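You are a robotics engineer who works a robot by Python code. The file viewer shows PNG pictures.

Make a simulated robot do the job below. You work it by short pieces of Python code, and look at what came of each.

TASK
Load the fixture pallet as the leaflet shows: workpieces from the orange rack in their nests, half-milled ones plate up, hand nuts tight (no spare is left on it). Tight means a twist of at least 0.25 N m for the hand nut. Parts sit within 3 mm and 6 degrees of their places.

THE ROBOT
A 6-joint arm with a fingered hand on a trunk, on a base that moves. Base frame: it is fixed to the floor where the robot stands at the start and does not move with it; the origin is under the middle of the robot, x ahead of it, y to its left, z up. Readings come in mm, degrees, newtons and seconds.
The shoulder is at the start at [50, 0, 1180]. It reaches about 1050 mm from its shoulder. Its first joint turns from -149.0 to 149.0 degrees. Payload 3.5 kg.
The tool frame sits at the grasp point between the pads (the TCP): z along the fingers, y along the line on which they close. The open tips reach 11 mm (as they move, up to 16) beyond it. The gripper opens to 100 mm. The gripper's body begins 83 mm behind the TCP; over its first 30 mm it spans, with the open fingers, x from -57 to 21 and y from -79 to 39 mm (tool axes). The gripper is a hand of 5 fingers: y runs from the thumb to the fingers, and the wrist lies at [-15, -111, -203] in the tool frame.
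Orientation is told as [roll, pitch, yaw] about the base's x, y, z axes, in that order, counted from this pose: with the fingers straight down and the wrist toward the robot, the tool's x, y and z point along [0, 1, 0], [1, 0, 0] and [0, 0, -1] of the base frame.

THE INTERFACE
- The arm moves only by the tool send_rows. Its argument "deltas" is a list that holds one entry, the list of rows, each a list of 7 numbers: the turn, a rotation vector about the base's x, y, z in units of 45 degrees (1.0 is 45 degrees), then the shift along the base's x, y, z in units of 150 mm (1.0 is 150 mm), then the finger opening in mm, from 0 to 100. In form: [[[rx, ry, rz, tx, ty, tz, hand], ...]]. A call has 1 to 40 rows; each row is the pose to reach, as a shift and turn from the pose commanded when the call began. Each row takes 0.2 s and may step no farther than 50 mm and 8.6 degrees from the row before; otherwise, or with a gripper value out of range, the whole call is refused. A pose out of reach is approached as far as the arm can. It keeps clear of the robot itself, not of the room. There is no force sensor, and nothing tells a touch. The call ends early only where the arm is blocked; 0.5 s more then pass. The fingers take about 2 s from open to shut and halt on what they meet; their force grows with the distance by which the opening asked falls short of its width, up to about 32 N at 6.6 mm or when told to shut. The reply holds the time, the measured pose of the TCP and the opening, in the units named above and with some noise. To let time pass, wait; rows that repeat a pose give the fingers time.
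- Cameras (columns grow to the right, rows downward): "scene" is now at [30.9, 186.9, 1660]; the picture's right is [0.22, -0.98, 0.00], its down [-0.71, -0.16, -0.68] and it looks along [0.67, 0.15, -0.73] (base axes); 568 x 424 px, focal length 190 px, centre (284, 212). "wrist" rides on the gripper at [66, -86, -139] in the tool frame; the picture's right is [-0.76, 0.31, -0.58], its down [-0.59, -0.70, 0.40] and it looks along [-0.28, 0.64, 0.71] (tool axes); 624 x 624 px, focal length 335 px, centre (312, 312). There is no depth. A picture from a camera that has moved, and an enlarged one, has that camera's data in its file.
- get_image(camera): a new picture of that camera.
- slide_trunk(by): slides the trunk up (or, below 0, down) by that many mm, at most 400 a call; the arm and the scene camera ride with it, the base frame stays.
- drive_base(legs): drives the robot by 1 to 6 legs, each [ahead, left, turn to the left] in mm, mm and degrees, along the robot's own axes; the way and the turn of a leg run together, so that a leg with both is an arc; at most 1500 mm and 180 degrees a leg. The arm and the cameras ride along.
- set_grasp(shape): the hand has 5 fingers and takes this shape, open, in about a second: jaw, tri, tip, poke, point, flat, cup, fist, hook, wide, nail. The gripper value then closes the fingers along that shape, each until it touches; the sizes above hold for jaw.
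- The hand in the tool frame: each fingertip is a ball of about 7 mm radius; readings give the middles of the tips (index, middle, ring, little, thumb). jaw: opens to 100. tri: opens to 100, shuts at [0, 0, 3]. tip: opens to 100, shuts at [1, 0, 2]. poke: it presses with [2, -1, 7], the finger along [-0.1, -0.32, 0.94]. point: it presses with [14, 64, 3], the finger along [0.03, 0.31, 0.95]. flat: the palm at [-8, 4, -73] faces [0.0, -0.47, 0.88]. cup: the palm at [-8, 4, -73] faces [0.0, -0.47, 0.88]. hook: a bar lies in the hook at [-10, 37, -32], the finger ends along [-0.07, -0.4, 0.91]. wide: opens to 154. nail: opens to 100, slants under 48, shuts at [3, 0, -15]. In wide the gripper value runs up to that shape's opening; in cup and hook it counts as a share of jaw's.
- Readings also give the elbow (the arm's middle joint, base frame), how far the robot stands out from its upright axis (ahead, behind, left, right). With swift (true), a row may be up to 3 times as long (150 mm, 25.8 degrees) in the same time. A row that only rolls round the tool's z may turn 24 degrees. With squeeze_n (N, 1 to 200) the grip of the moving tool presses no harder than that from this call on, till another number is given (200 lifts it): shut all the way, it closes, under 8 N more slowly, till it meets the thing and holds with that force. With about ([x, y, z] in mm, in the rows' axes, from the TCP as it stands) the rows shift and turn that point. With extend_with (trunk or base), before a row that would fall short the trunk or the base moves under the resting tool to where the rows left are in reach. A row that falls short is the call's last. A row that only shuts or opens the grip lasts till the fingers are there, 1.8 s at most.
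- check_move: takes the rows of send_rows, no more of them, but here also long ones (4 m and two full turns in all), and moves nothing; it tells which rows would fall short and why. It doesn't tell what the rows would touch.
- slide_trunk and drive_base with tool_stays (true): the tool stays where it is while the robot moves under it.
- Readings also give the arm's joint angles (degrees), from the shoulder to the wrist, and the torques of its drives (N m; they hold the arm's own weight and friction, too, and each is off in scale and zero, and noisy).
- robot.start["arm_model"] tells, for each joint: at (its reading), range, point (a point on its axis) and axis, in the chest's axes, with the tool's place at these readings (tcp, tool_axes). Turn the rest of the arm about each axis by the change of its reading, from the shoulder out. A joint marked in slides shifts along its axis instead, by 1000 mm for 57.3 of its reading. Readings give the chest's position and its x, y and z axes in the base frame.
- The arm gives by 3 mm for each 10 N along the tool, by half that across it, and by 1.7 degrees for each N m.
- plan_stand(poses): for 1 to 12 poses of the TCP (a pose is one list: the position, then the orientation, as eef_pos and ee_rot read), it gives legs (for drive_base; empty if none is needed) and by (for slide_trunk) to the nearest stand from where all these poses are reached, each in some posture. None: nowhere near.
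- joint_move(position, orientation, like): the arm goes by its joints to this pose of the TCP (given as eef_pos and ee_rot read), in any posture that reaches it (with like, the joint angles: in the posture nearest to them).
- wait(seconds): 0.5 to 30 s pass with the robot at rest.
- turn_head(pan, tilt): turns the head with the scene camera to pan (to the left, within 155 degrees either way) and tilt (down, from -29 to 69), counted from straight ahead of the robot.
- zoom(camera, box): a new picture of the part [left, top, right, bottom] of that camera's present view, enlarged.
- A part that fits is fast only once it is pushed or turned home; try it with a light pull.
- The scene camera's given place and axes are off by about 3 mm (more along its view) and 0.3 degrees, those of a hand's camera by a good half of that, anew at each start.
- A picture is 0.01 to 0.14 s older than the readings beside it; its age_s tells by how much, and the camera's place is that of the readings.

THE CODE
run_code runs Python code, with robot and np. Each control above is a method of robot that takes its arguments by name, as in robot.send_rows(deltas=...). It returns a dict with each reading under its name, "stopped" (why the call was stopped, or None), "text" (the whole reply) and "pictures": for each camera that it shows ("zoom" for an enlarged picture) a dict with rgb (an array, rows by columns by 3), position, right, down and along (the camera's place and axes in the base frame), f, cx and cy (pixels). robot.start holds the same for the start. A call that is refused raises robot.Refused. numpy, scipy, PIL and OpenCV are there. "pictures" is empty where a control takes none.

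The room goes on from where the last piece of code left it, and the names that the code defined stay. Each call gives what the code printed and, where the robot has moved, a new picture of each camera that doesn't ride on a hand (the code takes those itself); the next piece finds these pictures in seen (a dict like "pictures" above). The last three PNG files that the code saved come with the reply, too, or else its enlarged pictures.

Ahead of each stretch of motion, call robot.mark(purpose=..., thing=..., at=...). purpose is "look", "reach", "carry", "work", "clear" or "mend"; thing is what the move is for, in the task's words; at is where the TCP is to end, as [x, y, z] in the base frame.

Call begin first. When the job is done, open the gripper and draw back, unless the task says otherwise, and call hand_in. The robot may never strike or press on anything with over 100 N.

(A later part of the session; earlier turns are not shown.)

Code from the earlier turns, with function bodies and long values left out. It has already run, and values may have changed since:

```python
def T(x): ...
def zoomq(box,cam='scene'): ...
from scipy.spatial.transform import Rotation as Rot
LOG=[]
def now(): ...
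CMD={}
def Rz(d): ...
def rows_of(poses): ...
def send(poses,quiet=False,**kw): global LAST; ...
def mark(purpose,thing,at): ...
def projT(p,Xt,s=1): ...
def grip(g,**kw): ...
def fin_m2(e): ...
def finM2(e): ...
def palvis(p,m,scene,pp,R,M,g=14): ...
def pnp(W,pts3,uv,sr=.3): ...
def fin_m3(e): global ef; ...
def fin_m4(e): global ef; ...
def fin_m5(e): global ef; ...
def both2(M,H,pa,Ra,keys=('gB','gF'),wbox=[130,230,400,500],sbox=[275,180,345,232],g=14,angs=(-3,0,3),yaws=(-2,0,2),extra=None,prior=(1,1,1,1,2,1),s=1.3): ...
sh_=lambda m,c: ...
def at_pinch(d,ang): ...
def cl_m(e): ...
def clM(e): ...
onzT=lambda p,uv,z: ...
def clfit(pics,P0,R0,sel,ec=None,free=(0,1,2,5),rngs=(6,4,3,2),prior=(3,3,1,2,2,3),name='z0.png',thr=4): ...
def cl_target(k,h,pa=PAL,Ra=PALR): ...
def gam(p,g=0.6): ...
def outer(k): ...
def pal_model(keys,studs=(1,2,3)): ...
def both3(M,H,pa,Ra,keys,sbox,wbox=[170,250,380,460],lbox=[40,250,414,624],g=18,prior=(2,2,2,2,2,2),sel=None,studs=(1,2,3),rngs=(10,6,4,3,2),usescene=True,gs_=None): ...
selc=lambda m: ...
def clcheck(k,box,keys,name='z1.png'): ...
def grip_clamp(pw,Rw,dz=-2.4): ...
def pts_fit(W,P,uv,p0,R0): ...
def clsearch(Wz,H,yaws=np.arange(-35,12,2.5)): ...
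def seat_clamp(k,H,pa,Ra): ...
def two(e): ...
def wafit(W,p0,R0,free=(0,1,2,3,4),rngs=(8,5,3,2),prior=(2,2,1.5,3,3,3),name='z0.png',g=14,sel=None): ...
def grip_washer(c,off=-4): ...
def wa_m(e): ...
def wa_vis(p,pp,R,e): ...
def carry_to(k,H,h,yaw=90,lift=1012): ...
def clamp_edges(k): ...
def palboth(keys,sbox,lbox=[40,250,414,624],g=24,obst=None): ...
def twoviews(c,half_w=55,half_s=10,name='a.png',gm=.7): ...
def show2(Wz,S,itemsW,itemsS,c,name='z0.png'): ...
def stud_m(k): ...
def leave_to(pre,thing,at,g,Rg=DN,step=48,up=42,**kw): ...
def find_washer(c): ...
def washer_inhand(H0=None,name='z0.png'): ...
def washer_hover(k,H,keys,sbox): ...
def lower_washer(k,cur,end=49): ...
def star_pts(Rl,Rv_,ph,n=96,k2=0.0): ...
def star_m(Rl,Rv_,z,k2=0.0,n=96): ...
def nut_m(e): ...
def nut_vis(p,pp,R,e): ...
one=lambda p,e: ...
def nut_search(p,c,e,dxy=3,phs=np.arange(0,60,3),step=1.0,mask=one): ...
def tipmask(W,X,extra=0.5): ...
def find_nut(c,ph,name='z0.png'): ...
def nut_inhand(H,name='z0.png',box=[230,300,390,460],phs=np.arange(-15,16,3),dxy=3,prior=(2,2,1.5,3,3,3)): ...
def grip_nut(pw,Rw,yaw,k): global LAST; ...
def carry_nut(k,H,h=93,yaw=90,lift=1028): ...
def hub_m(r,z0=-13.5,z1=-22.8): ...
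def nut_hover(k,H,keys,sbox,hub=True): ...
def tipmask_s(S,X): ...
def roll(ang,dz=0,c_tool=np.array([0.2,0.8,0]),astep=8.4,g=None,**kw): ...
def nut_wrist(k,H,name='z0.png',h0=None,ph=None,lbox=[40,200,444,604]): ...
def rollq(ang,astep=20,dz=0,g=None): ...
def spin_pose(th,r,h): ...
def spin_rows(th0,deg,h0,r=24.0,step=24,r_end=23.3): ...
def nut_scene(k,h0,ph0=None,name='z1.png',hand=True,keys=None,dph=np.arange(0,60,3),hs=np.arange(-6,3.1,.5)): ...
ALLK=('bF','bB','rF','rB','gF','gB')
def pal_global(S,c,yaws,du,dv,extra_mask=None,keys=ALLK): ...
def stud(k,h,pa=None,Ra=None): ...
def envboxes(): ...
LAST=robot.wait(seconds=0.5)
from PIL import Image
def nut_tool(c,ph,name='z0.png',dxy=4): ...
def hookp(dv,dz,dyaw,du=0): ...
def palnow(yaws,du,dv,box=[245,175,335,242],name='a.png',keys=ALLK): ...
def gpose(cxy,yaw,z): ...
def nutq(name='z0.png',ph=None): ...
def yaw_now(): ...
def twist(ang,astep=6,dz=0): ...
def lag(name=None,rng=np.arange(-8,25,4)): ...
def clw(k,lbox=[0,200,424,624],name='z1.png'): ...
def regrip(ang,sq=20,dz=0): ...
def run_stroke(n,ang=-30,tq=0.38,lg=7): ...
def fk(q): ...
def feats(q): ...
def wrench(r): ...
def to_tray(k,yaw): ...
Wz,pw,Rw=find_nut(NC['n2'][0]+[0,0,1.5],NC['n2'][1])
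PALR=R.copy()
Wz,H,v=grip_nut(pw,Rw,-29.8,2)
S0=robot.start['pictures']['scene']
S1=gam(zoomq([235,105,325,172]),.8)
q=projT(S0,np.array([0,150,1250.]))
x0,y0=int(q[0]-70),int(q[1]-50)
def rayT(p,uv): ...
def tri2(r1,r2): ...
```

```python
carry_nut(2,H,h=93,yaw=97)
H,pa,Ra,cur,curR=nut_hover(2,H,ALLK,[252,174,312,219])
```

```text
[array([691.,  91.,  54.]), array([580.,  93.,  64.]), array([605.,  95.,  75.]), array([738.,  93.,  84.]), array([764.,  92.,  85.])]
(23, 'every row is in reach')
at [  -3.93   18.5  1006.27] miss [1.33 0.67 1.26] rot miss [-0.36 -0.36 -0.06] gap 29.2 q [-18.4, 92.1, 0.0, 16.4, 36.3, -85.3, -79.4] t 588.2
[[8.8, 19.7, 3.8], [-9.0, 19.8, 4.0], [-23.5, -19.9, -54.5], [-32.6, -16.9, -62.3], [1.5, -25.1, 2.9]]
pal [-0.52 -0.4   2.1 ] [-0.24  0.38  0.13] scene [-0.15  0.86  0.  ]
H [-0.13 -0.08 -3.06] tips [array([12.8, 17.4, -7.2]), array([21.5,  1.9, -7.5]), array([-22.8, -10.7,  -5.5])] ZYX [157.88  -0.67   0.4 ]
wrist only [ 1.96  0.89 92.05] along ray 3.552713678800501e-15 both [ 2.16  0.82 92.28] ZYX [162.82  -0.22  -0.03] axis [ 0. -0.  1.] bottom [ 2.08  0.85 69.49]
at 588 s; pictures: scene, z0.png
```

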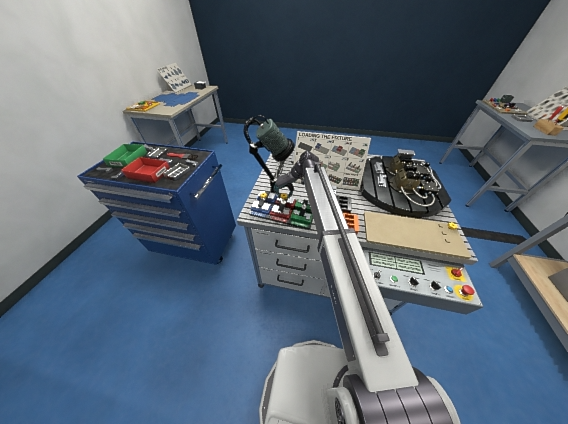

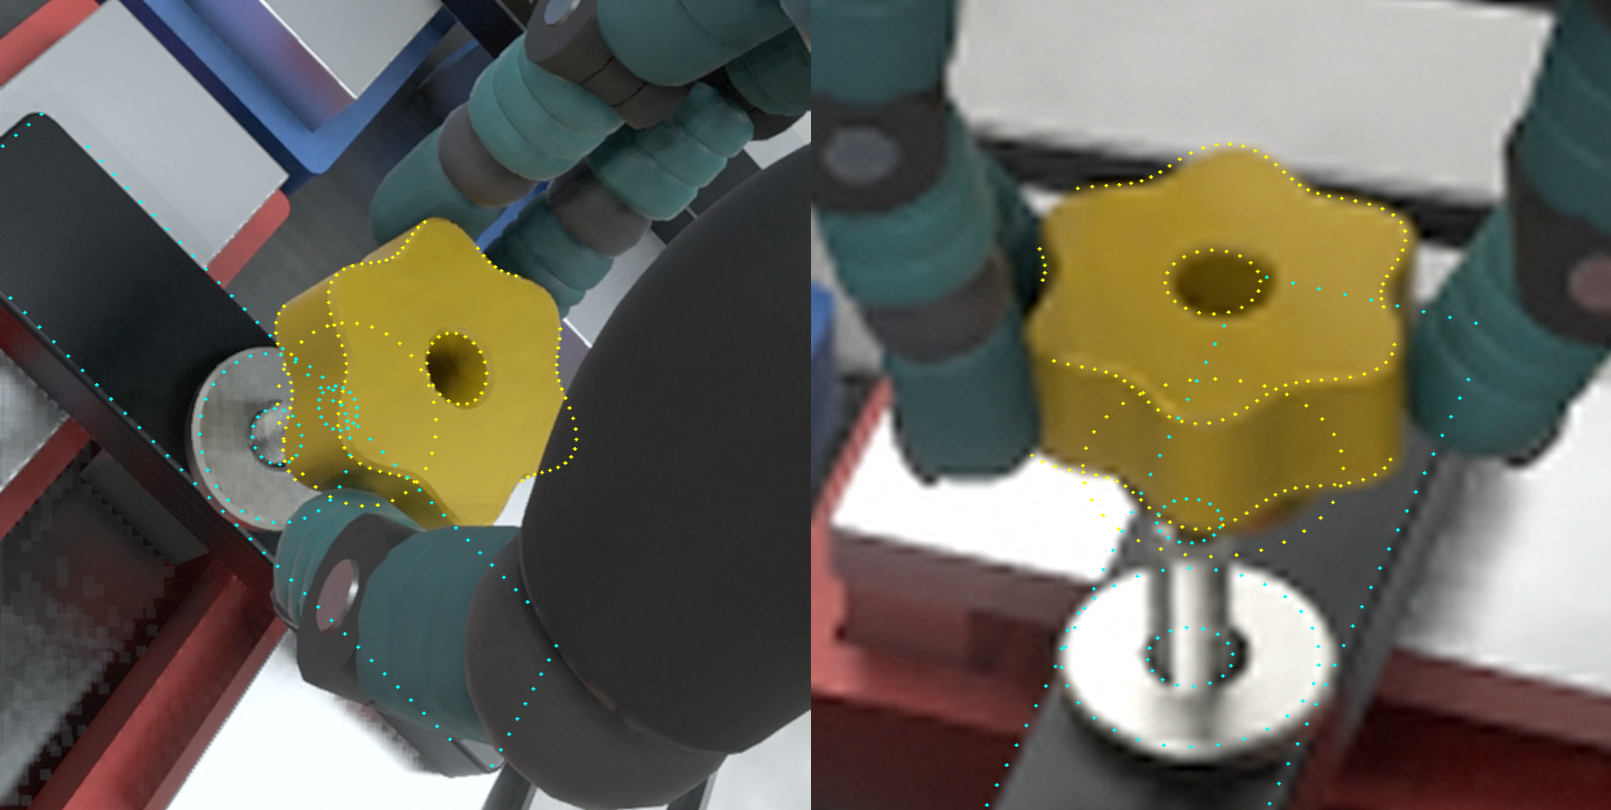

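```python
p0=CMD['p'].copy(); R0=CMD['R'].copy(); d=PALR@np.array([-2.35,-0.85,0])
send([(p0+d*.7+[0,0,-2.5],R0,0),(p0+d+[0,0,-5.0],R0,0)])
H,pa,Ra,cur,curR=nut_hover(2,H,ALLK,[252,174,312,219]); print(LAST['fingertips'])
```

```text
at [  -6.75   18.11 1000.11] err [-0.14  3.2   1.5 ] rot err [-0.19 -0.12 -0.12] gap 29.2 q [-18.6, 91.7, 0.0, 16.4, 36.3, -84.9, -79.5] tq [0.0, 20.63, 1.58, 0.9, 0.82, -0.12, 0.05] t 589.0
pal [-0.84 -0.03  1.01] [-0.18  0.24  0.19] scene [-0.26  0.95  0.  ]
H [-0.03 -0.22 -3.28] tips [array([13. , 17.4, -7.3]), array([21.7,  1.9, -7.6]), array([-22.6, -10.8,  -5.8])] ZYX [157.93  -0.36   0.3 ]
wrist only [-0.07 -0.03 87.17] along ray 0.20000000000000373 both [ 0.15 -0.11 87.41] ZYX [162.78   0.04  -0.15] axis [-0. -0.  1.] bottom [ 0.18 -0.06 64.61]
[[8.8, 19.7, 3.8], [-9.0, 19.8, 4.0], [-23.5, -19.9, -54.5], [-32.6, -16.9, -62.3], [1.5, -25.1, 2.9]]
at 589 s; pictures: scene, z0.png
```

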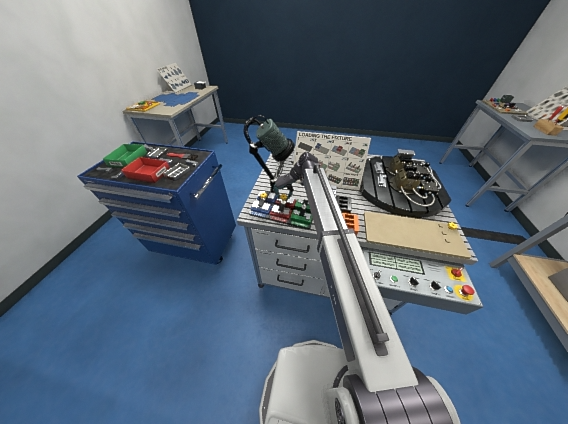

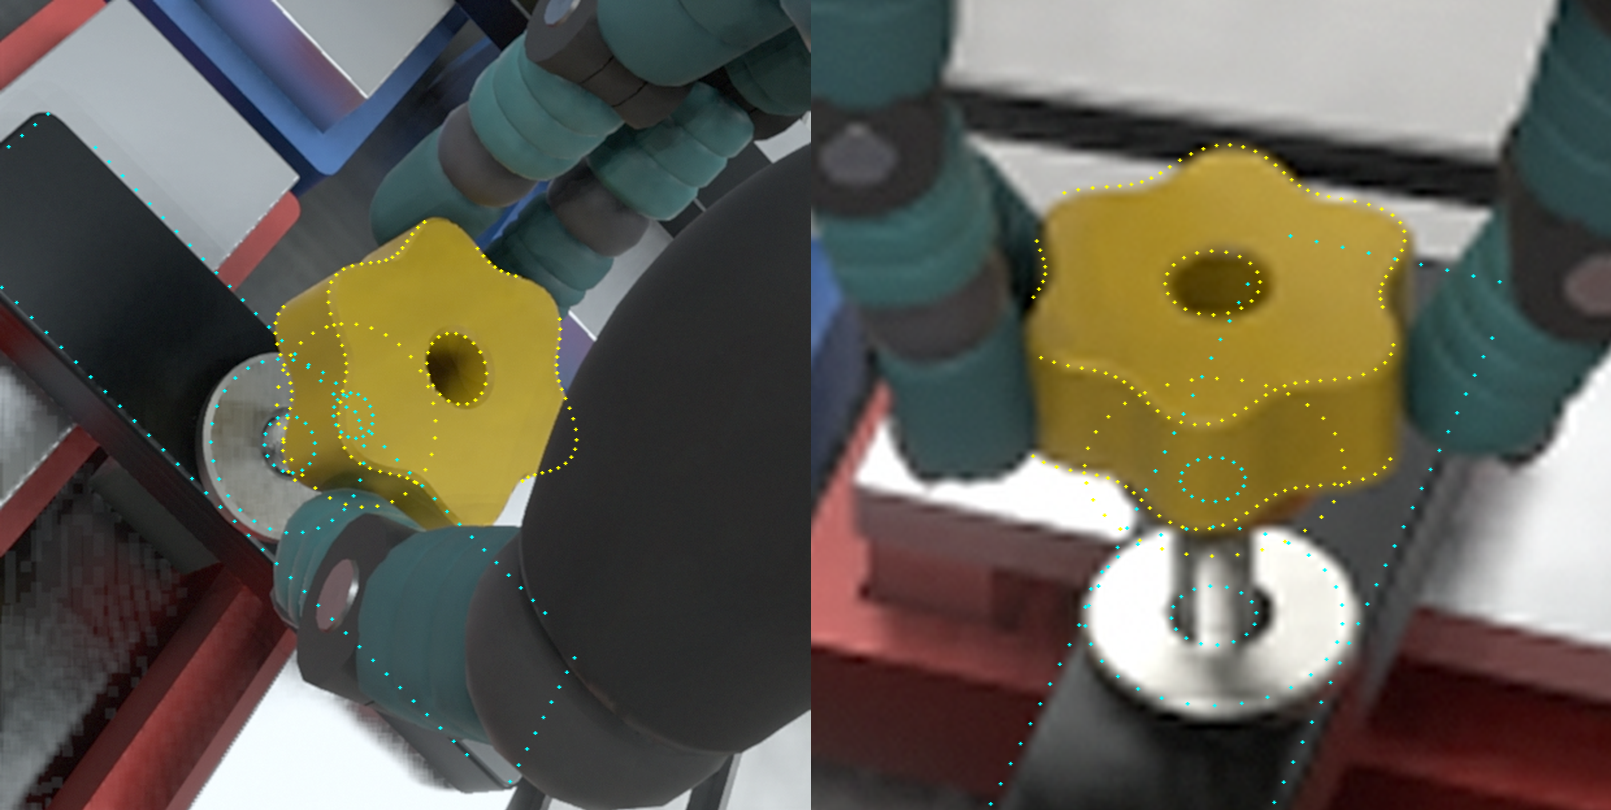

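```python
p0=CMD['p'].copy(); R0=CMD['R'].copy(); d=PALR@np.array([-0.4,0.15,0]); zb=p0[2]; hb=cur[2]
r=send([(p0+d+[0,0,-2],R0,0),(p0+d+[0,0,-4.5],R0,0),(p0+d+[0,0,-7.5],R0,0)]); w=wrench(r)[0]; print(w,r['fingertips'])
if w[2]<4:
    r=send([(p0+d+[0,0,-11],R0,0),(p0+d+[0,0,-14],R0,0),(p0+d+[0,0,-15.9],R0,0)]); print(wrench(r)[0],r['fingertips'])
nut_scene(2,74); lag('z0.png')
```

```text
at [ -7.03  16.93 991.29] err [-0.03  1.84  0.18] rot err [-0.25 -0.03 -0.2 ] gap 29.2 q [-18.6, 91.1, 0.0, 16.4, 36.3, -84.4, -79.9] tq [-0.06, 21.39, 1.89, 0.38, 0.88, -0.13, 0.09] t 590.0
[ 0.13  0.06 -0.42 -0.   -0.01  0.01] [[8.8, 19.7, 3.8], [-9.0, 19.8, 4.0], [-23.5, -19.9, -54.5], [-32.6, -16.9, -62.3], [1.5, -25.1, 2.9]]
at [ -7.02  17.1  984.69] err [-0.02  2.02  1.98] rot err [-0.18  0.11 -0.32] gap 30.6 q [-18.6, 90.6, 0.0, 16.4, 36.4, -83.9, -80.1] tq [-0.13, 17.8, 1.83, 0.2, 0.38, -0.25, -0.04] t 590.8
[ 0.11  0.04  4.16 -0.   -0.   -0.11] [[8.8, 19.7, 3.8], [-9.0, 19.8, 4.0], [-23.5, -19.9, -54.5], [-32.6, -16.9, -62.3], [0.2, -24.5, 2.6]]
nut 2 du -0.21 top 73.40 phase 38.5 score 49 n 139 pal n 346 [0.11 0.89 0.  ]
   lag 2.0 phase 38.8 in tool [-0.25 -0.38 -4.41]
at 591 s; pictures: scene, z1.png, z0.png
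```

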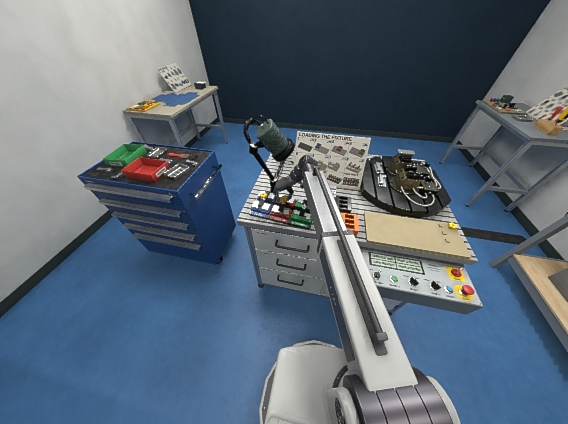

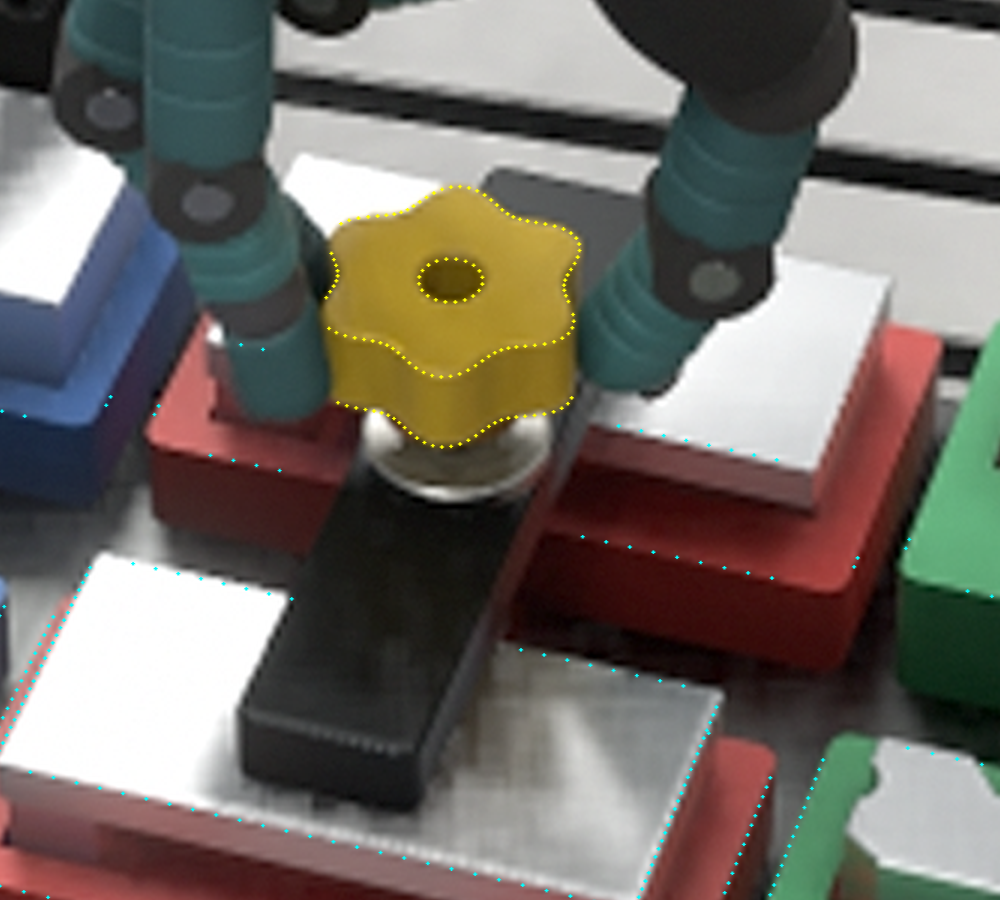

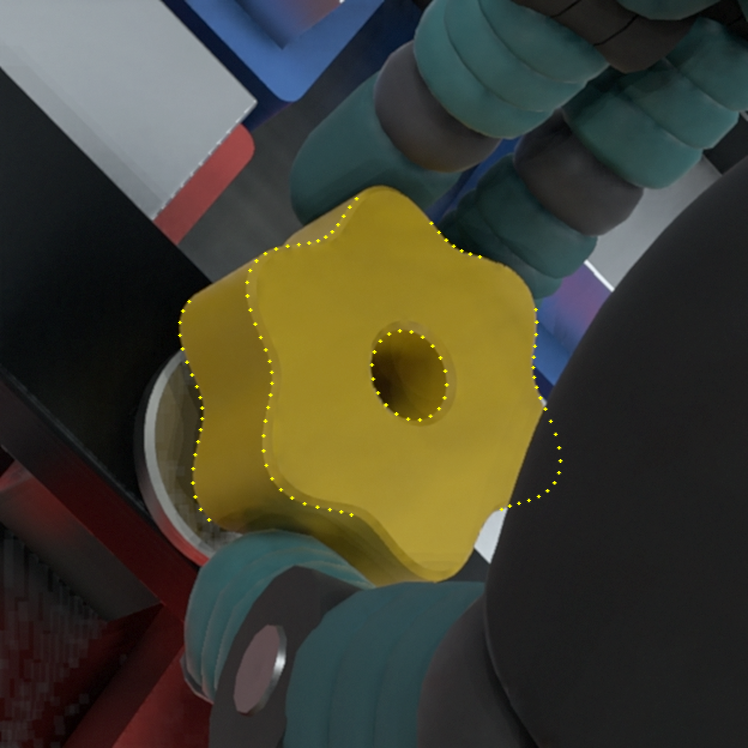

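```python
print(CMD['R'][:,2],LOG[-1][2][:,2],yaw_now())
def rollrows(ang,astep,dz=0,dxy=(0,0),g=None,a0=7.0):
    """pure roll about the tool's z, first and last row short (they may carry a small shift)"""
    n=int(np.ceil((abs(ang)-2*a0)/astep)); A=np.sign(ang)*np.concatenate([[a0],a0+(abs(ang)-2*a0)*np.arange(1,n+1)/n,[abs(ang)]])
    p0,R0=CMD['p'],CMD['R']; d=np.array([dxy[0],dxy[1],dz]); g=CMD['g'] if g is None else g
    return [(p0+(d if i==len(A)-1 else 0),R0@Rz(-a),g) for i,a in enumerate(A)]
def sendall(poses,**kw):
    global LAST
    r=robot.send_rows(deltas=[rows_of(poses)],**kw); LAST=r; CMD['p'],CMD['R'],CMD['g']=poses[-1]
    if r['stopped']: print('STOPPED',r['text'])
    p,R=now(); LOG.append((r,p,R)); return r
ps=rollrows(-179.5,12,dz=-0.3); print(len(ps),robot.check_move(deltas=[rows_of(ps)])['text'])
mark('work','hand nut',CMD['p'])
r=sendall(ps); print(r['joint angles'],r['fingertips'],wrench(r)[0],LOG[-1][1]-CMD['p']); lag('z0.png')
```

```text
[ 0.01 -0.   -1.  ] [ 0.   -0.01 -1.  ] 96.99999999999926
16 every row is in reach
fingertips at the last pose, as now bent (base frame): [[773.0, -95.0, 979.0], [757.0, -104.0, 979.0], [725.0, -76.0, 1038.0], [719.0, -83.0, 1045.0], [743.0, -60.0, 980.0]]
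[-34.7, 90.5, 0.0, 18.9, -34.4, -106.5, 111.7] [[9.2, 20.8, 4.8], [-10.5, 21.4, 5.3], [-23.5, -19.9, -54.5], [-32.6, -16.9, -62.3], [1.0, -24.2, 3.3]] [ 1.12 -2.4   4.25  0.    0.01  0.05] [0.96 2.63 1.27]
   lag 1.3 phase 38.7 in tool [-0.07  1.04 -4.3 ]
at 594 s; pictures: scene, z0.png
```

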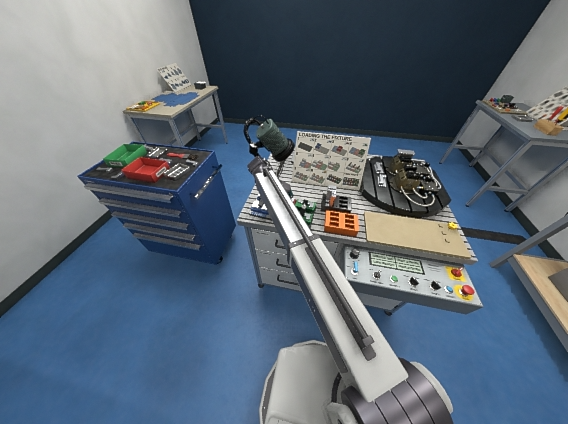

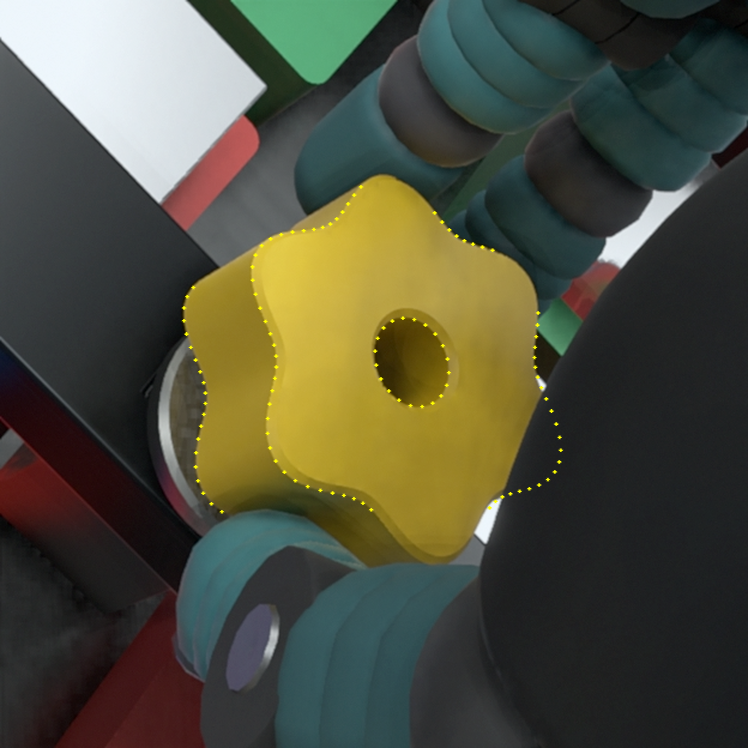

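```python
p0=CMD['p'].copy(); R0=CMD['R'].copy()
r=send([(p0+[0,0,2.2],R0,0),(p0+[0,0,4.2],R0,0)]); print(wrench(r)[0],r['fingertips']); lag('z0.png')
nut_wrist(2,None,h0=73,name='z1.png',lbox=[0,200,424,624])
```

```text
at [ -5.33  19.   984.23] err [ 1.66  3.91 -2.38] rot err [-0.14 -0.04 -0.2 ] gap 30.2 q [-34.6, 90.6, 0.0, 19.0, -34.3, -106.7, 111.5] tq [-1.53, 25.8, 1.6, 4.71, -0.65, 0.06, 0.15] t 595.0
[ 2.25 -3.01 -3.24  0.   -0.01  0.03] [[9.2, 20.8, 4.8], [-10.5, 21.4, 5.3], [-23.5, -19.9, -54.5], [-32.6, -16.9, -62.3], [1.0, -24.2, 3.3]]
   lag 1.3 phase 38.7 in tool [-0.38  0.98 -3.66]
wrist: nut 2 [-1.3  -0.14 72.41] phase 38.5 pal [1.14 1.28 1.41] tcp rel stud [-1.52 -0.38 67.61]
at 595 s; pictures: scene, z0.png, z1.png
```

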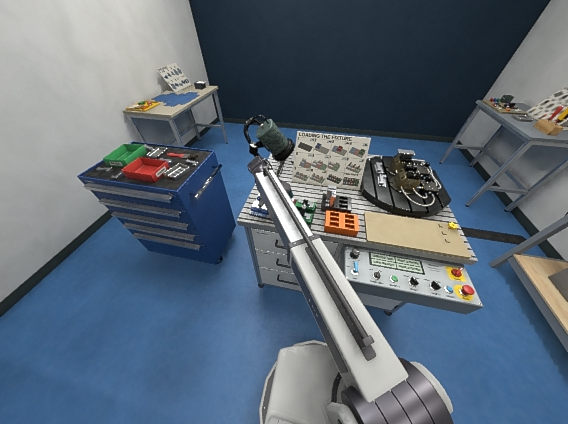

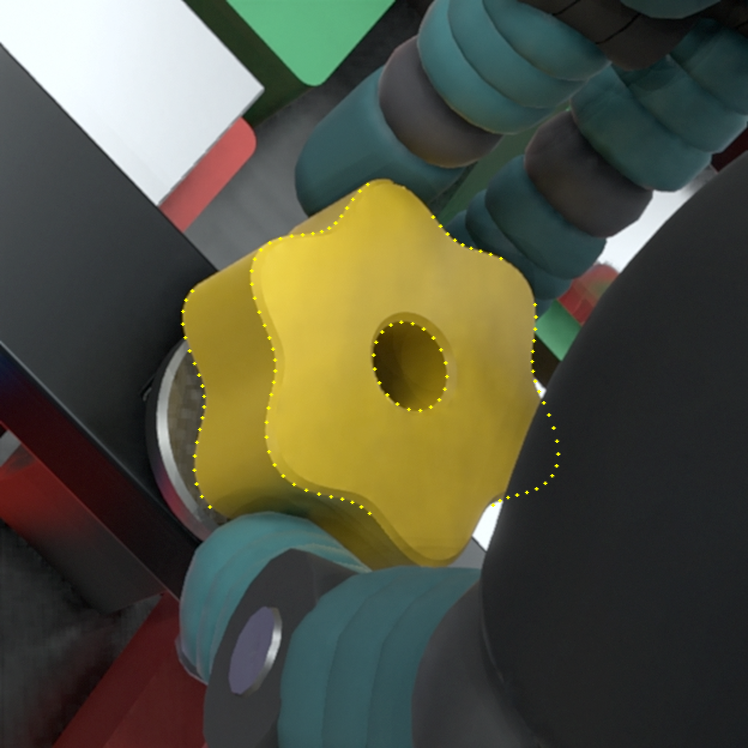

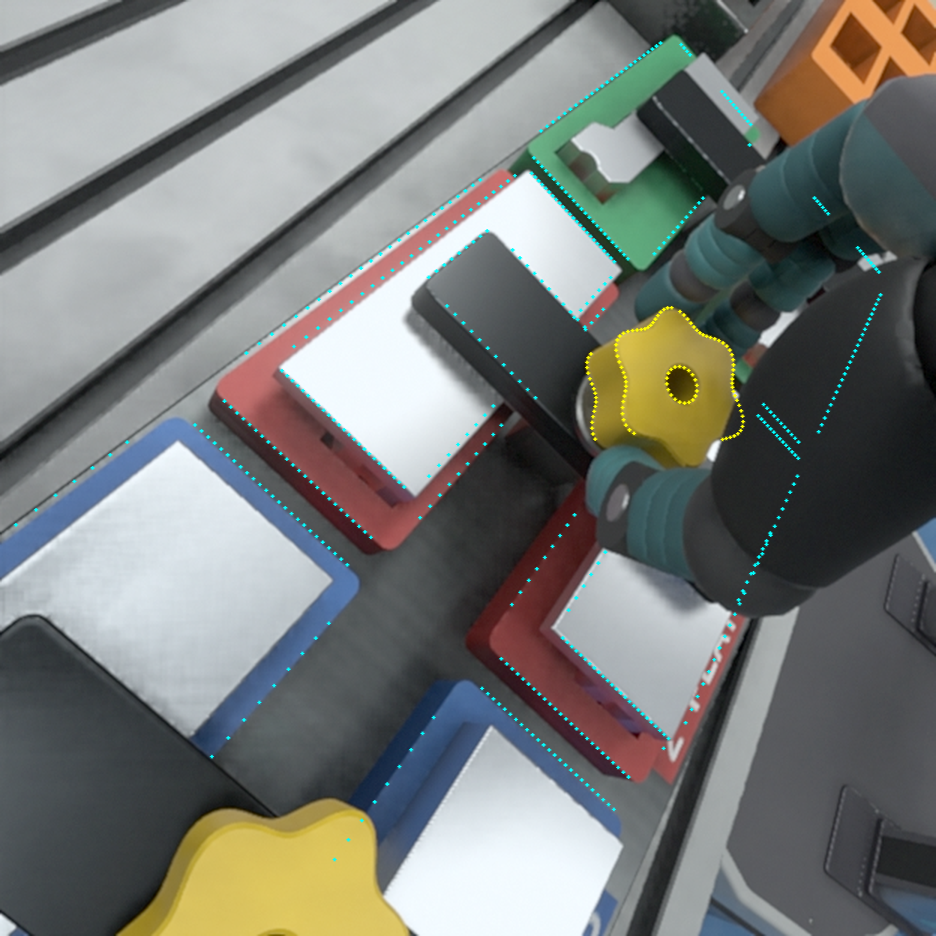

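```python
def back_rows(ang,dz=0,dxy=(0,0),go_=50):
    p0,R0,g0=CMD['p'],CMD['R'],CMD['g']
    return [(p0,R0,go_)]+rollrows(ang,21,dz=dz,dxy=dxy,g=go_,a0=8)
def fwd_rows(start,ang,astep=15,dz=0):
    sv=dict(CMD); CMD['p'],CMD['R'],CMD['g']=start
    ps=[(start[0],start[1],0)]+rollrows(-ang,astep,dz=dz,g=0); CMD.update(sv); return ps
def cycle(dz,dxy=(0,0),ang=179.5,sq=10):
    b=back_rows(ang,dz=dz+0.3,dxy=dxy); ps=b+fwd_rows(b[-1],ang,dz=-0.3)
    r=sendall(ps,squeeze_n=sq); w=wrench(r)[0]
    print('t',r['clock'],'z %.1f'%CMD['p'][2],'w',w,'tips',[r['fingertips'][i] for i in (0,1,4)]); l=lag('z0.png'); return w,l
cycle(dz=(911.4+72.2)-CMD['p'][2],dxy=(0.8,-0.2))
```

```text
t 602.9 z 983.6 w [-0.85 -2.33  0.7  -0.   -0.01  0.08] tips [[9.2, 20.8, 4.8], [-9.0, 21.2, 3.9], [-0.9, -25.3, 3.1]]
   lag 4.9 phase 42.3 in tool [-0.46  0.51 -4.03]
at 603 s; pictures: scene, z0.png
```

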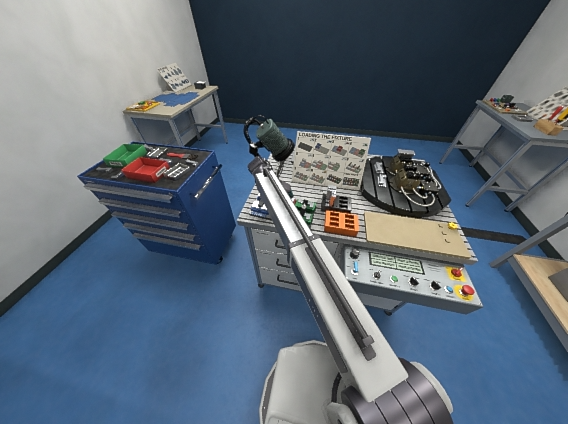

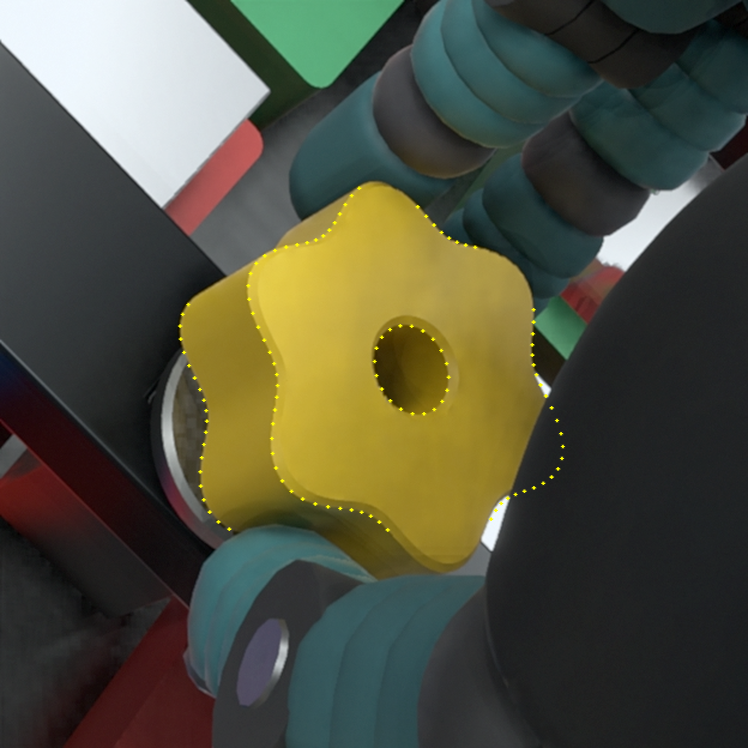

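```python
def cycle2(k,top,ang=179.5,sq=10,go_on=69.6):
    z=911.4+top
    sendall(back_rows(ang,dz=z-CMD['p'][2]),squeeze_n=sq)
    h,ph=nut_scene(k,top,hs=np.arange(-2,2.1,.5))
    if h<go_on: return h,ph,None,None
    r=sendall(fwd_rows((CMD['p'],CMD['R'],CMD['g']),ang,dz=-0.5),squeeze_n=sq); w=wrench(r)[0]
    print('t',r['clock'],'z %.1f'%CMD['p'][2],'w',w,'tips',[r['fingertips'][i] for i in (0,1,4)]); l=lag('z0.png'); return h,ph,w,l
top_=72.2
for i in range(3):
    h,ph,w,l=cycle2(2,top_); top_=(top_+h)/2-0.62
    if w is None or abs(l)>11 or np.linalg.norm(w[:2])>8 or w[5]>0.25: break
```

```text
nut 2 du -0.24 top 72.18 phase 42.3 score 48 n 149 pal n 346 [0.13 0.95 0.  ]
t 611.2 z 983.1 w [-1.01 -2.02  1.22  0.    0.01  0.02] tips [[10.7, 20.1, 3.9], [-8.6, 20.0, 3.8], [-0.6, -24.5, 2.0]]
   lag 6.9 phase 44.2 in tool [-0.11  0.23 -3.75]
nut 2 du -0.17 top 71.57 phase 43.6 score 48 n 150 pal n 346 [0.15 0.97 0.  ]
t 619.1 z 982.5 w [ 0.49 -2.58 -1.17 -0.01 -0.    0.02] tips [[9.6, 21.0, 4.4], [-9.4, 21.7, 4.9], [0.2, -25.0, 2.4]]
   lag 7.8 phase 45.6 in tool [ 0.03  0.65 -3.77]
nut 2 du -0.20 top 70.95 phase 43.3 score 48 n 149 pal n 346 [0.11 0.86 0.  ]
t 627.5 z 981.9 w [ 2.46 -0.66  1.3  -0.   -0.01  0.03] tips [[9.0, 22.5, 4.2], [-8.9, 22.7, 3.6], [0.0, -23.8, 3.4]]
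   lag 7.3 phase 44.7 in tool [-0.02  1.15 -4.08]
at 627 s; pictures: scene, z1.png, z0.png
```

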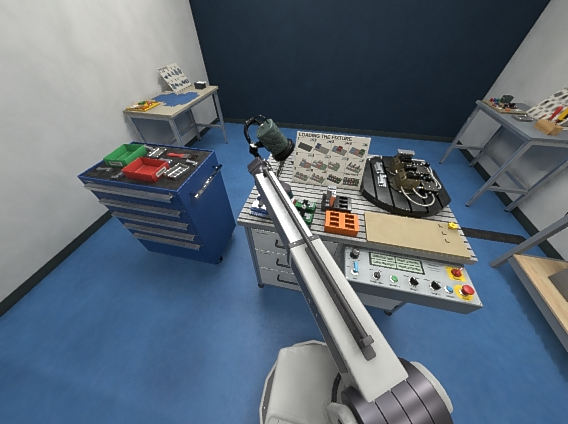

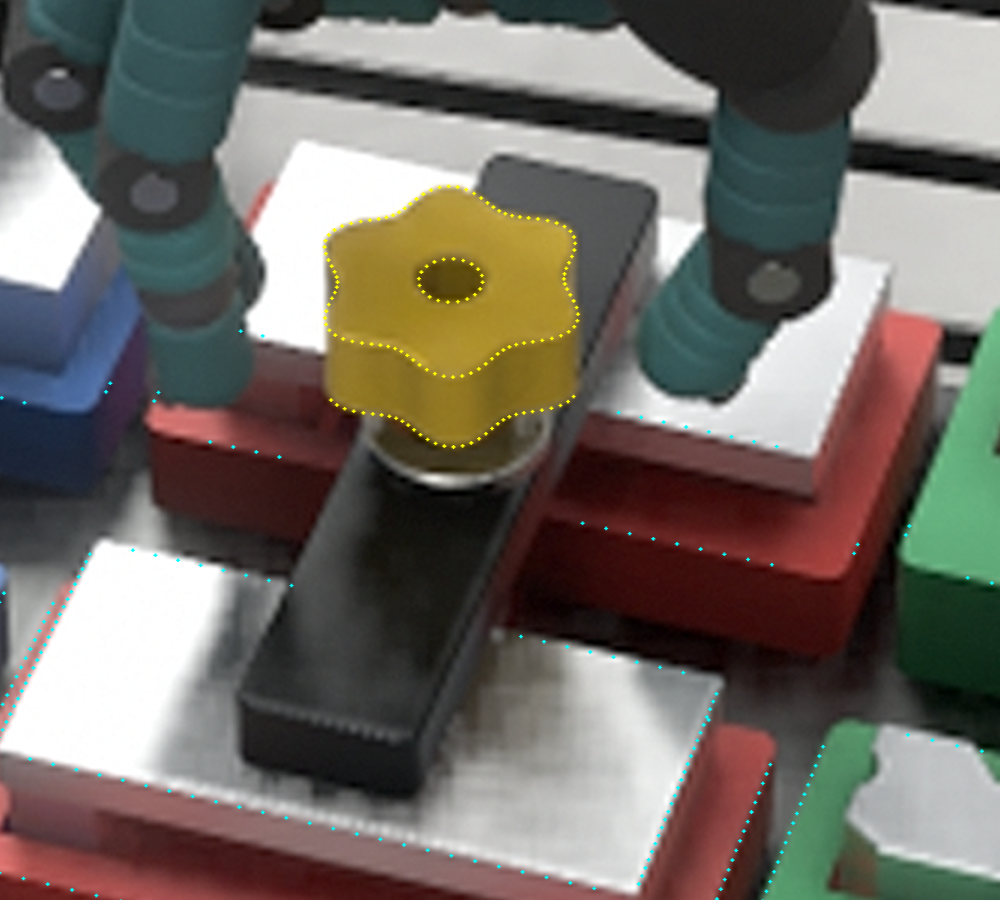

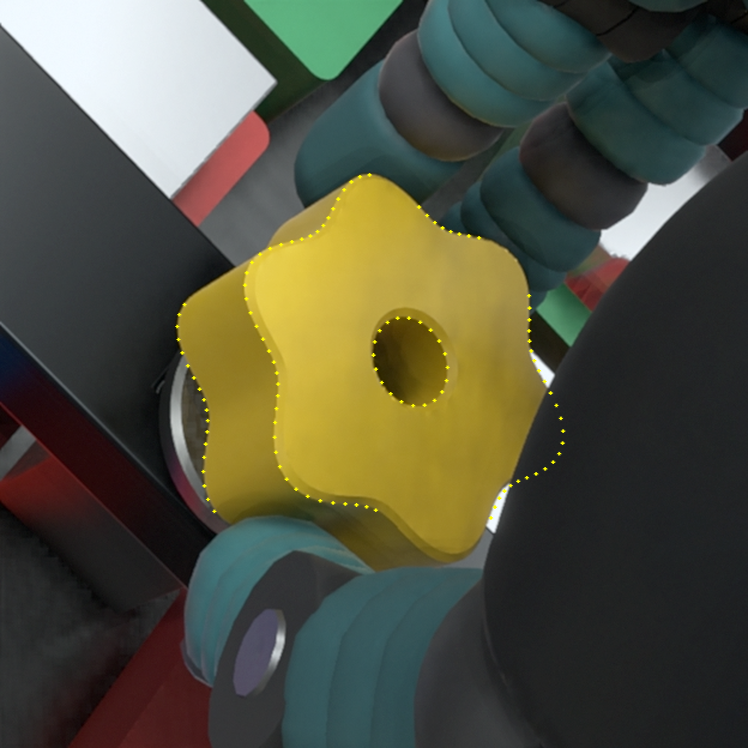

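```python
for i in range(3):
    h,ph,w,l=cycle2(2,top_,go_on=69.45); top_=(top_+h)/2-0.62
    if w is None or abs(l)>12 or np.linalg.norm(w[:2])>8 or w[5]>0.22: break
print(h,ph,yaw_now())
```

```text
nut 2 du -0.18 top 70.30 phase 44.5 score 49 n 150 pal n 346 [0.17 0.87 0.  ]
t 635.8 z 981.2 w [ 1.32 -1.89  0.21 -0.01  0.02 -0.05] tips [[9.1, 21.7, 3.8], [-8.7, 22.8, 3.3], [0.1, -23.4, 2.7]]
   lag 8.4 phase 45.8 in tool [ 0.37  1.16 -3.53]
nut 2 du -0.10 top 69.68 phase 45.4 score 48 n 150 pal n 346 [0.15 0.96 0.  ]
t 643.9 z 980.6 w [ 0.7  -2.14  0.1  -0.01 -0.    0.  ] tips [[9.8, 19.6, 3.9], [-10.0, 21.0, 4.0], [-0.7, -25.0, 2.0]]
   lag 9.0 phase 46.6 in tool [-0.2   0.26 -3.56]
nut 2 du -0.11 top 69.08 phase 45.9 score 49 n 150 pal n 346 [0.11 0.91 0.  ]
69.07637139806012 45.92263080194622 96.99999999999926
at 648 s; pictures: scene, z0.png, z1.png
```

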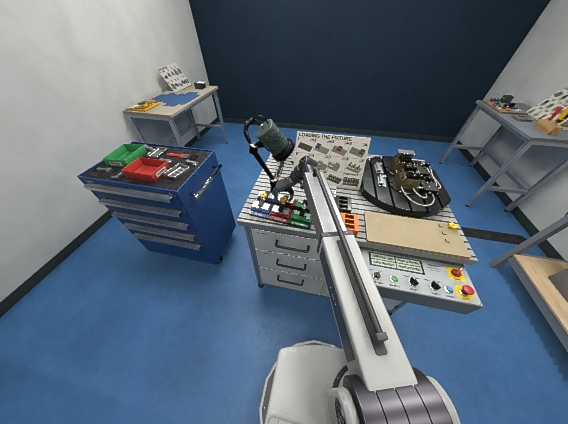

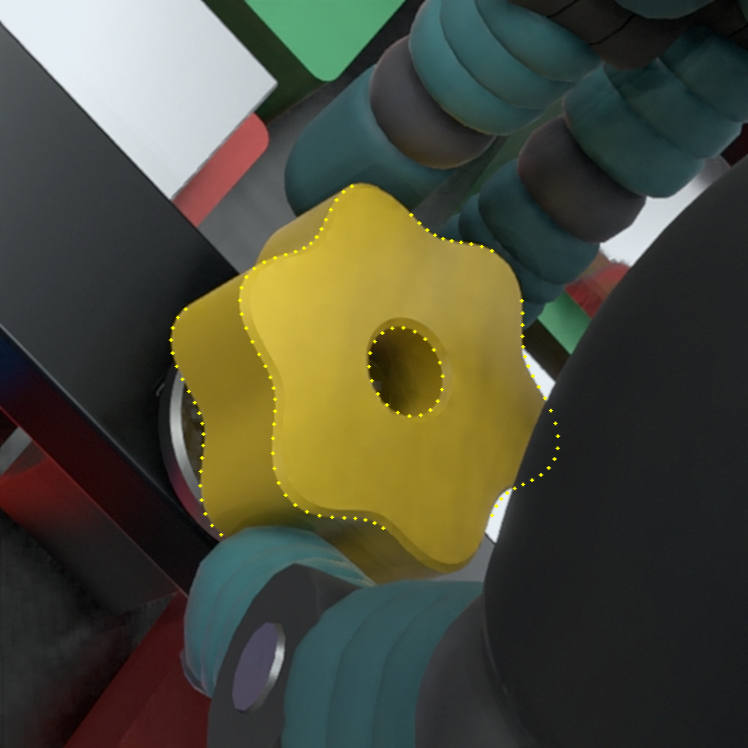

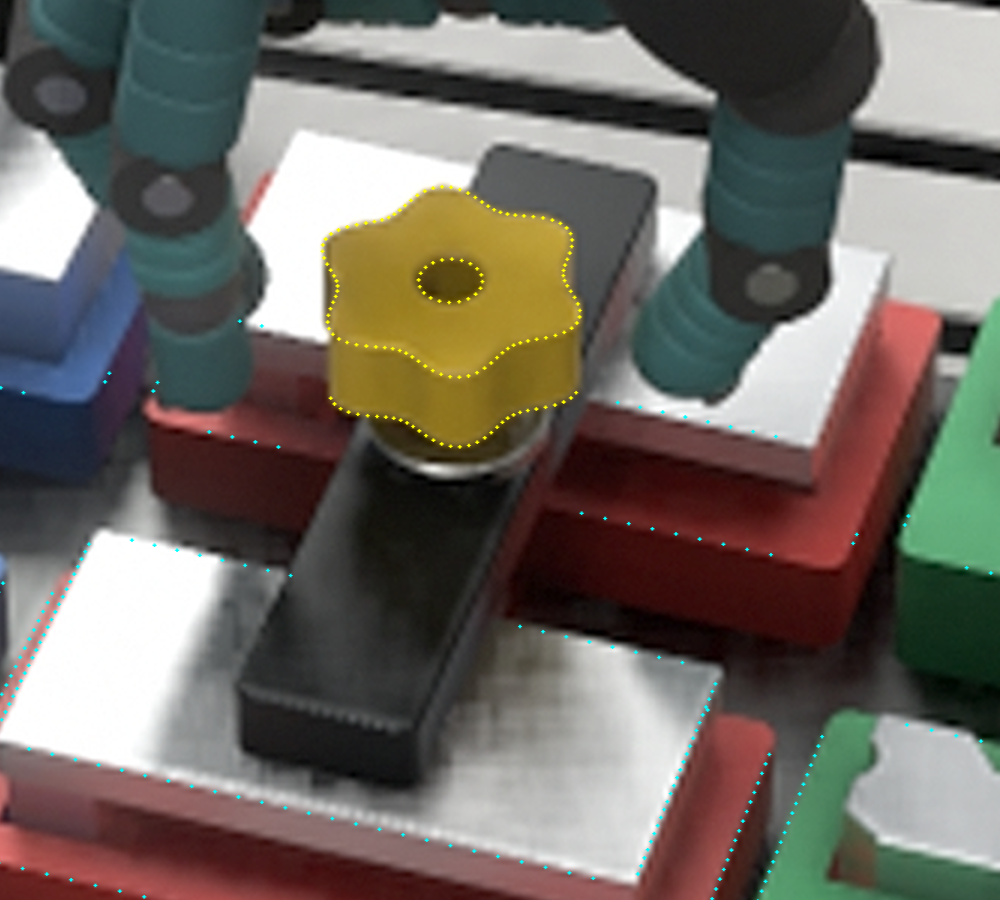

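```python
def tw(ang,astep=12,dz=0):
    r=sendall(rollrows(ang,astep,dz=dz,g=0,a0=min(7,abs(ang)/3))); w=wrench(r)[0]
    print('t',r['clock'],'yaw %.1f'%yaw_now(),'w',w,'j7',r['joint torques'][6],'tips',[r['fingertips'][i] for i in (0,1,4)]); l=lag('z0.png',rng=np.arange(-8,33,4)); return w,l
p0,R0=CMD['p'].copy(),CMD['R'].copy()
sendall([(p0+[0,0,-1.2],R0,50),(p0+[0,0,-1.2],R0,0)],squeeze_n=20)
w,l=tw(-80,dz=-0.3)
for i in range(3):
    if w[5]>0.2 or l>13: break
    w,l=tw(-30,dz=-0.1)
```

```text
t 651.5 yaw 17.0 w [ 0.55 -2.82  1.52  0.    0.01  0.07] j7 0.11 tips [[8.9, 19.5, 4.0], [-8.6, 20.2, 4.5], [0.6, -24.2, 2.6]]
   lag 7.3 phase 24.2 in tool [ 0.04  0.54 -4.76]
t 652.7 yaw -13.0 w [-0.49 -3.05  1.24 -0.02 -0.01  0.07] j7 0.09 tips [[8.9, 19.5, 4.0], [-8.6, 20.2, 4.5], [0.6, -24.2, 2.6]]
   lag 7.7 phase 54.7 in tool [ 0.12  0.48 -4.9 ]
t 653.9 yaw -43.0 w [ 0.62 -2.31  0.77 -0.01 -0.    0.06] j7 0.13 tips [[8.9, 19.5, 4.0], [-8.6, 20.2, 4.5], [-0.3, -24.3, 1.6]]
   lag 8.1 phase 25.0 in tool [ 0.06  0.32 -5.22]
t 655.0 yaw -73.0 w [-0.39 -2.67  1.34  0.    0.01  0.03] j7 0.07 tips [[8.9, 19.5, 4.0], [-8.6, 20.2, 4.5], [-0.3, -24.3, 1.6]]
   lag 8.2 phase 55.4 in tool [ 0.11  0.47 -5.15]
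at 655 s; pictures: scene, z0.png
```

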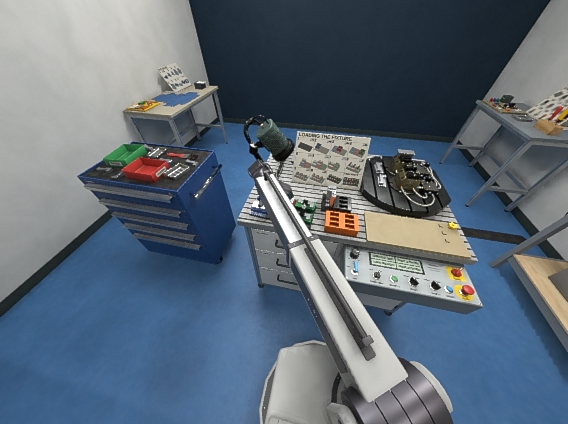

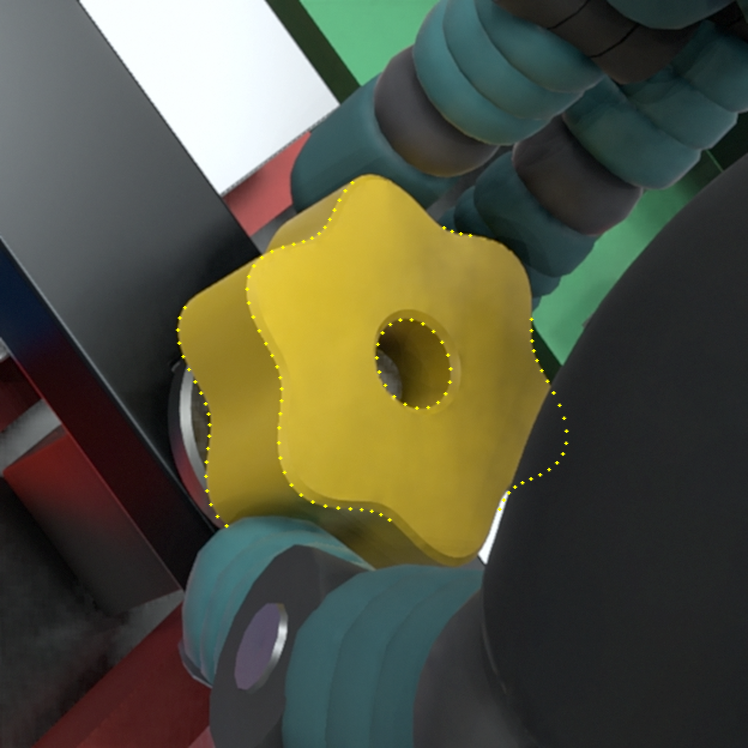

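```python
sendall(back_rows(129.5,dz=-0.1),squeeze_n=22)
nut_scene(2,68.5,hs=np.arange(-2,2.1,.5))
grip(0,squeeze_n=22); lag()
for i in range(4):
    w,l=tw(-30,dz=-0.1)
    if w[5]>0.18 or l>10: break
```

```text
nut 2 du -0.11 top 68.44 phase 55.1 score 47 n 148 pal n 322 [0.   0.99 0.  ]
grip gap 31.8 tips [[8.8, 21.7, 4.2], [-9.5, 22.0, 3.6], [-24.1, -16.9, -44.3], [-33.0, -17.0, -51.2], [-0.6, -23.5, 2.6]] at [ -6.43  17.85 978.34] t 659.8
   lag -1.2 phase 55.3 in tool [-0.32  1.21 -4.68]
t 661.0 yaw 26.5 w [-0.85  1.34  1.    0.   -0.01  0.09] j7 0.14 tips [[8.9, 21.2, 3.7], [-9.8, 21.3, 4.1], [-1.1, -23.5, 3.0]]
   lag 3.7 phase 30.4 in tool [-0.92  1.23 -4.82]
t 662.3 yaw -3.5 w [-1.29 -0.59  2.04 -0.01 -0.    0.19] j7 0.18 tips [[8.9, 21.2, 3.7], [-9.5, 22.1, 3.8], [-2.4, -22.6, 3.0]]
   lag 7.5 phase 4.2 in tool [-0.78  1.36 -4.82]
at 662 s; pictures: scene, z1.png, z0.png
```

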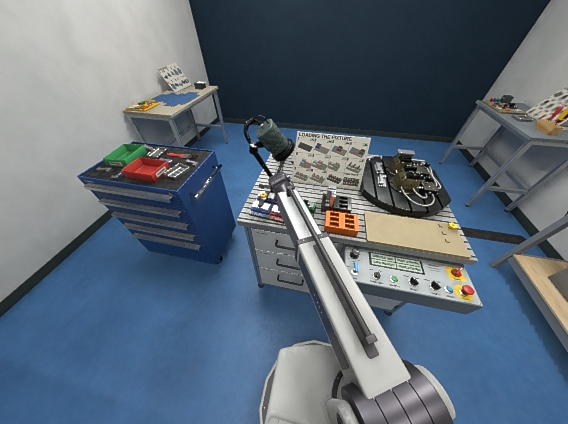

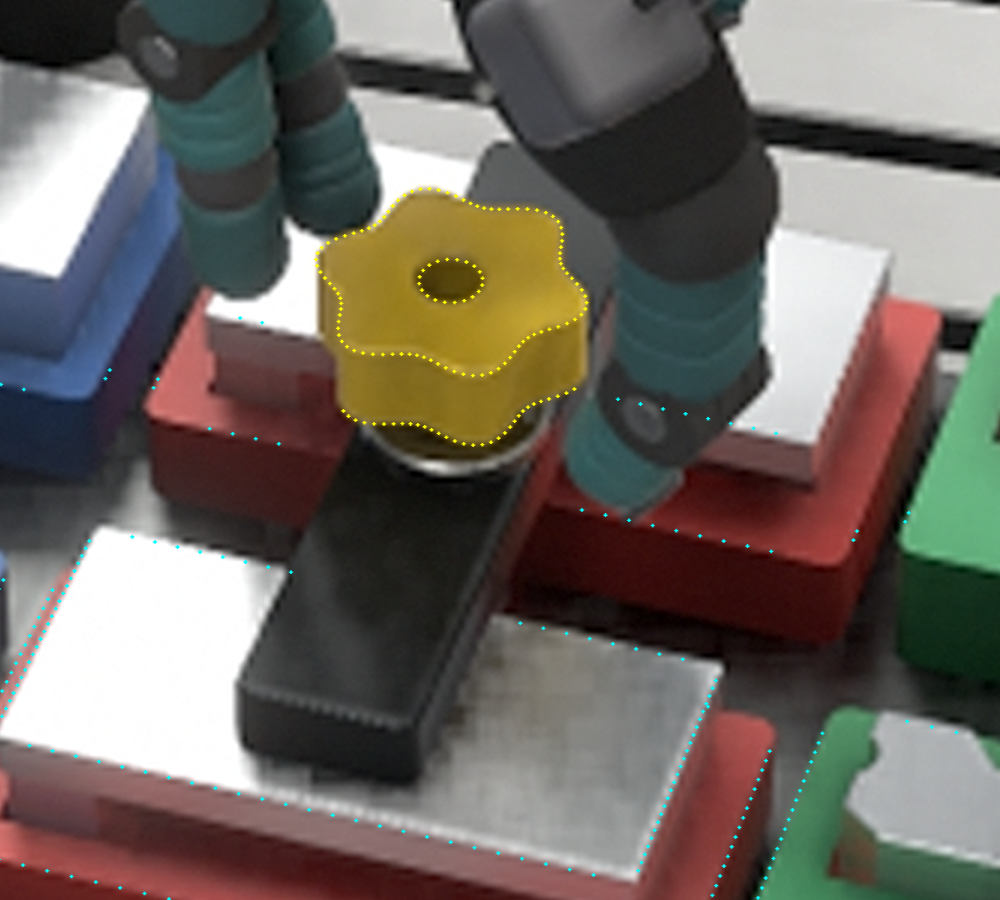

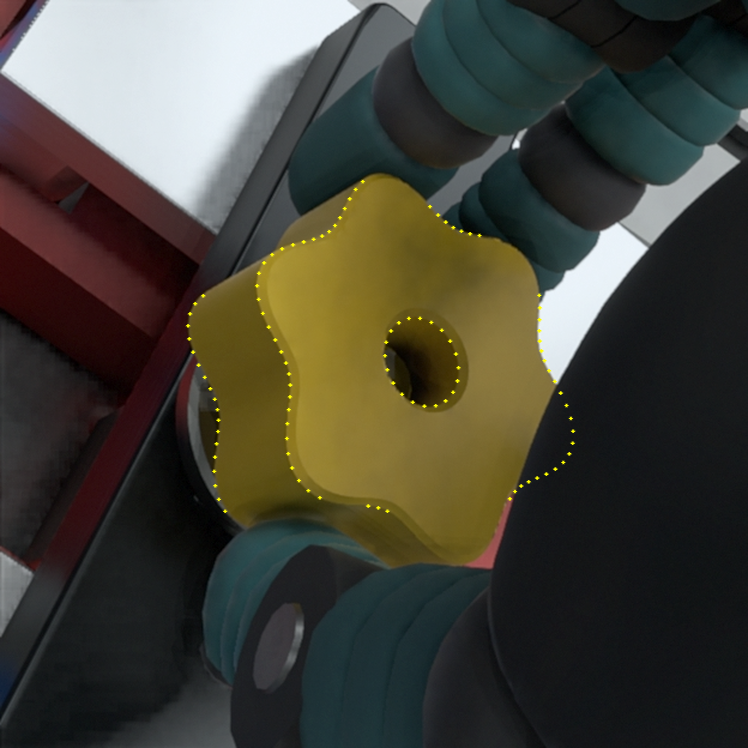

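```python
w,l=tw(-22,astep=8)
if l<14 and w[5]<0.42: w,l=tw(-14,astep=5)
```

```text
t 663.2 yaw -25.5 w [-1.66 -2.29  0.67 -0.01  0.01  0.2 ] j7 0.19 tips [[8.9, 21.2, 3.7], [-9.5, 22.1, 3.8], [-2.4, -22.6, 3.0]]
   lag 10.4 phase 45.3 in tool [-1.09  1.41 -4.72]
t 664.1 yaw -39.5 w [-2.28 -0.88  1.63 -0.02  0.01  0.35] j7 0.29 tips [[9.8, 19.4, 4.2], [-9.5, 22.1, 3.8], [-1.4, -22.6, 2.1]]
   lag 13.4 phase 34.3 in tool [-1.24  1.23 -5.35]
at 664 s; pictures: scene, z0.png
```

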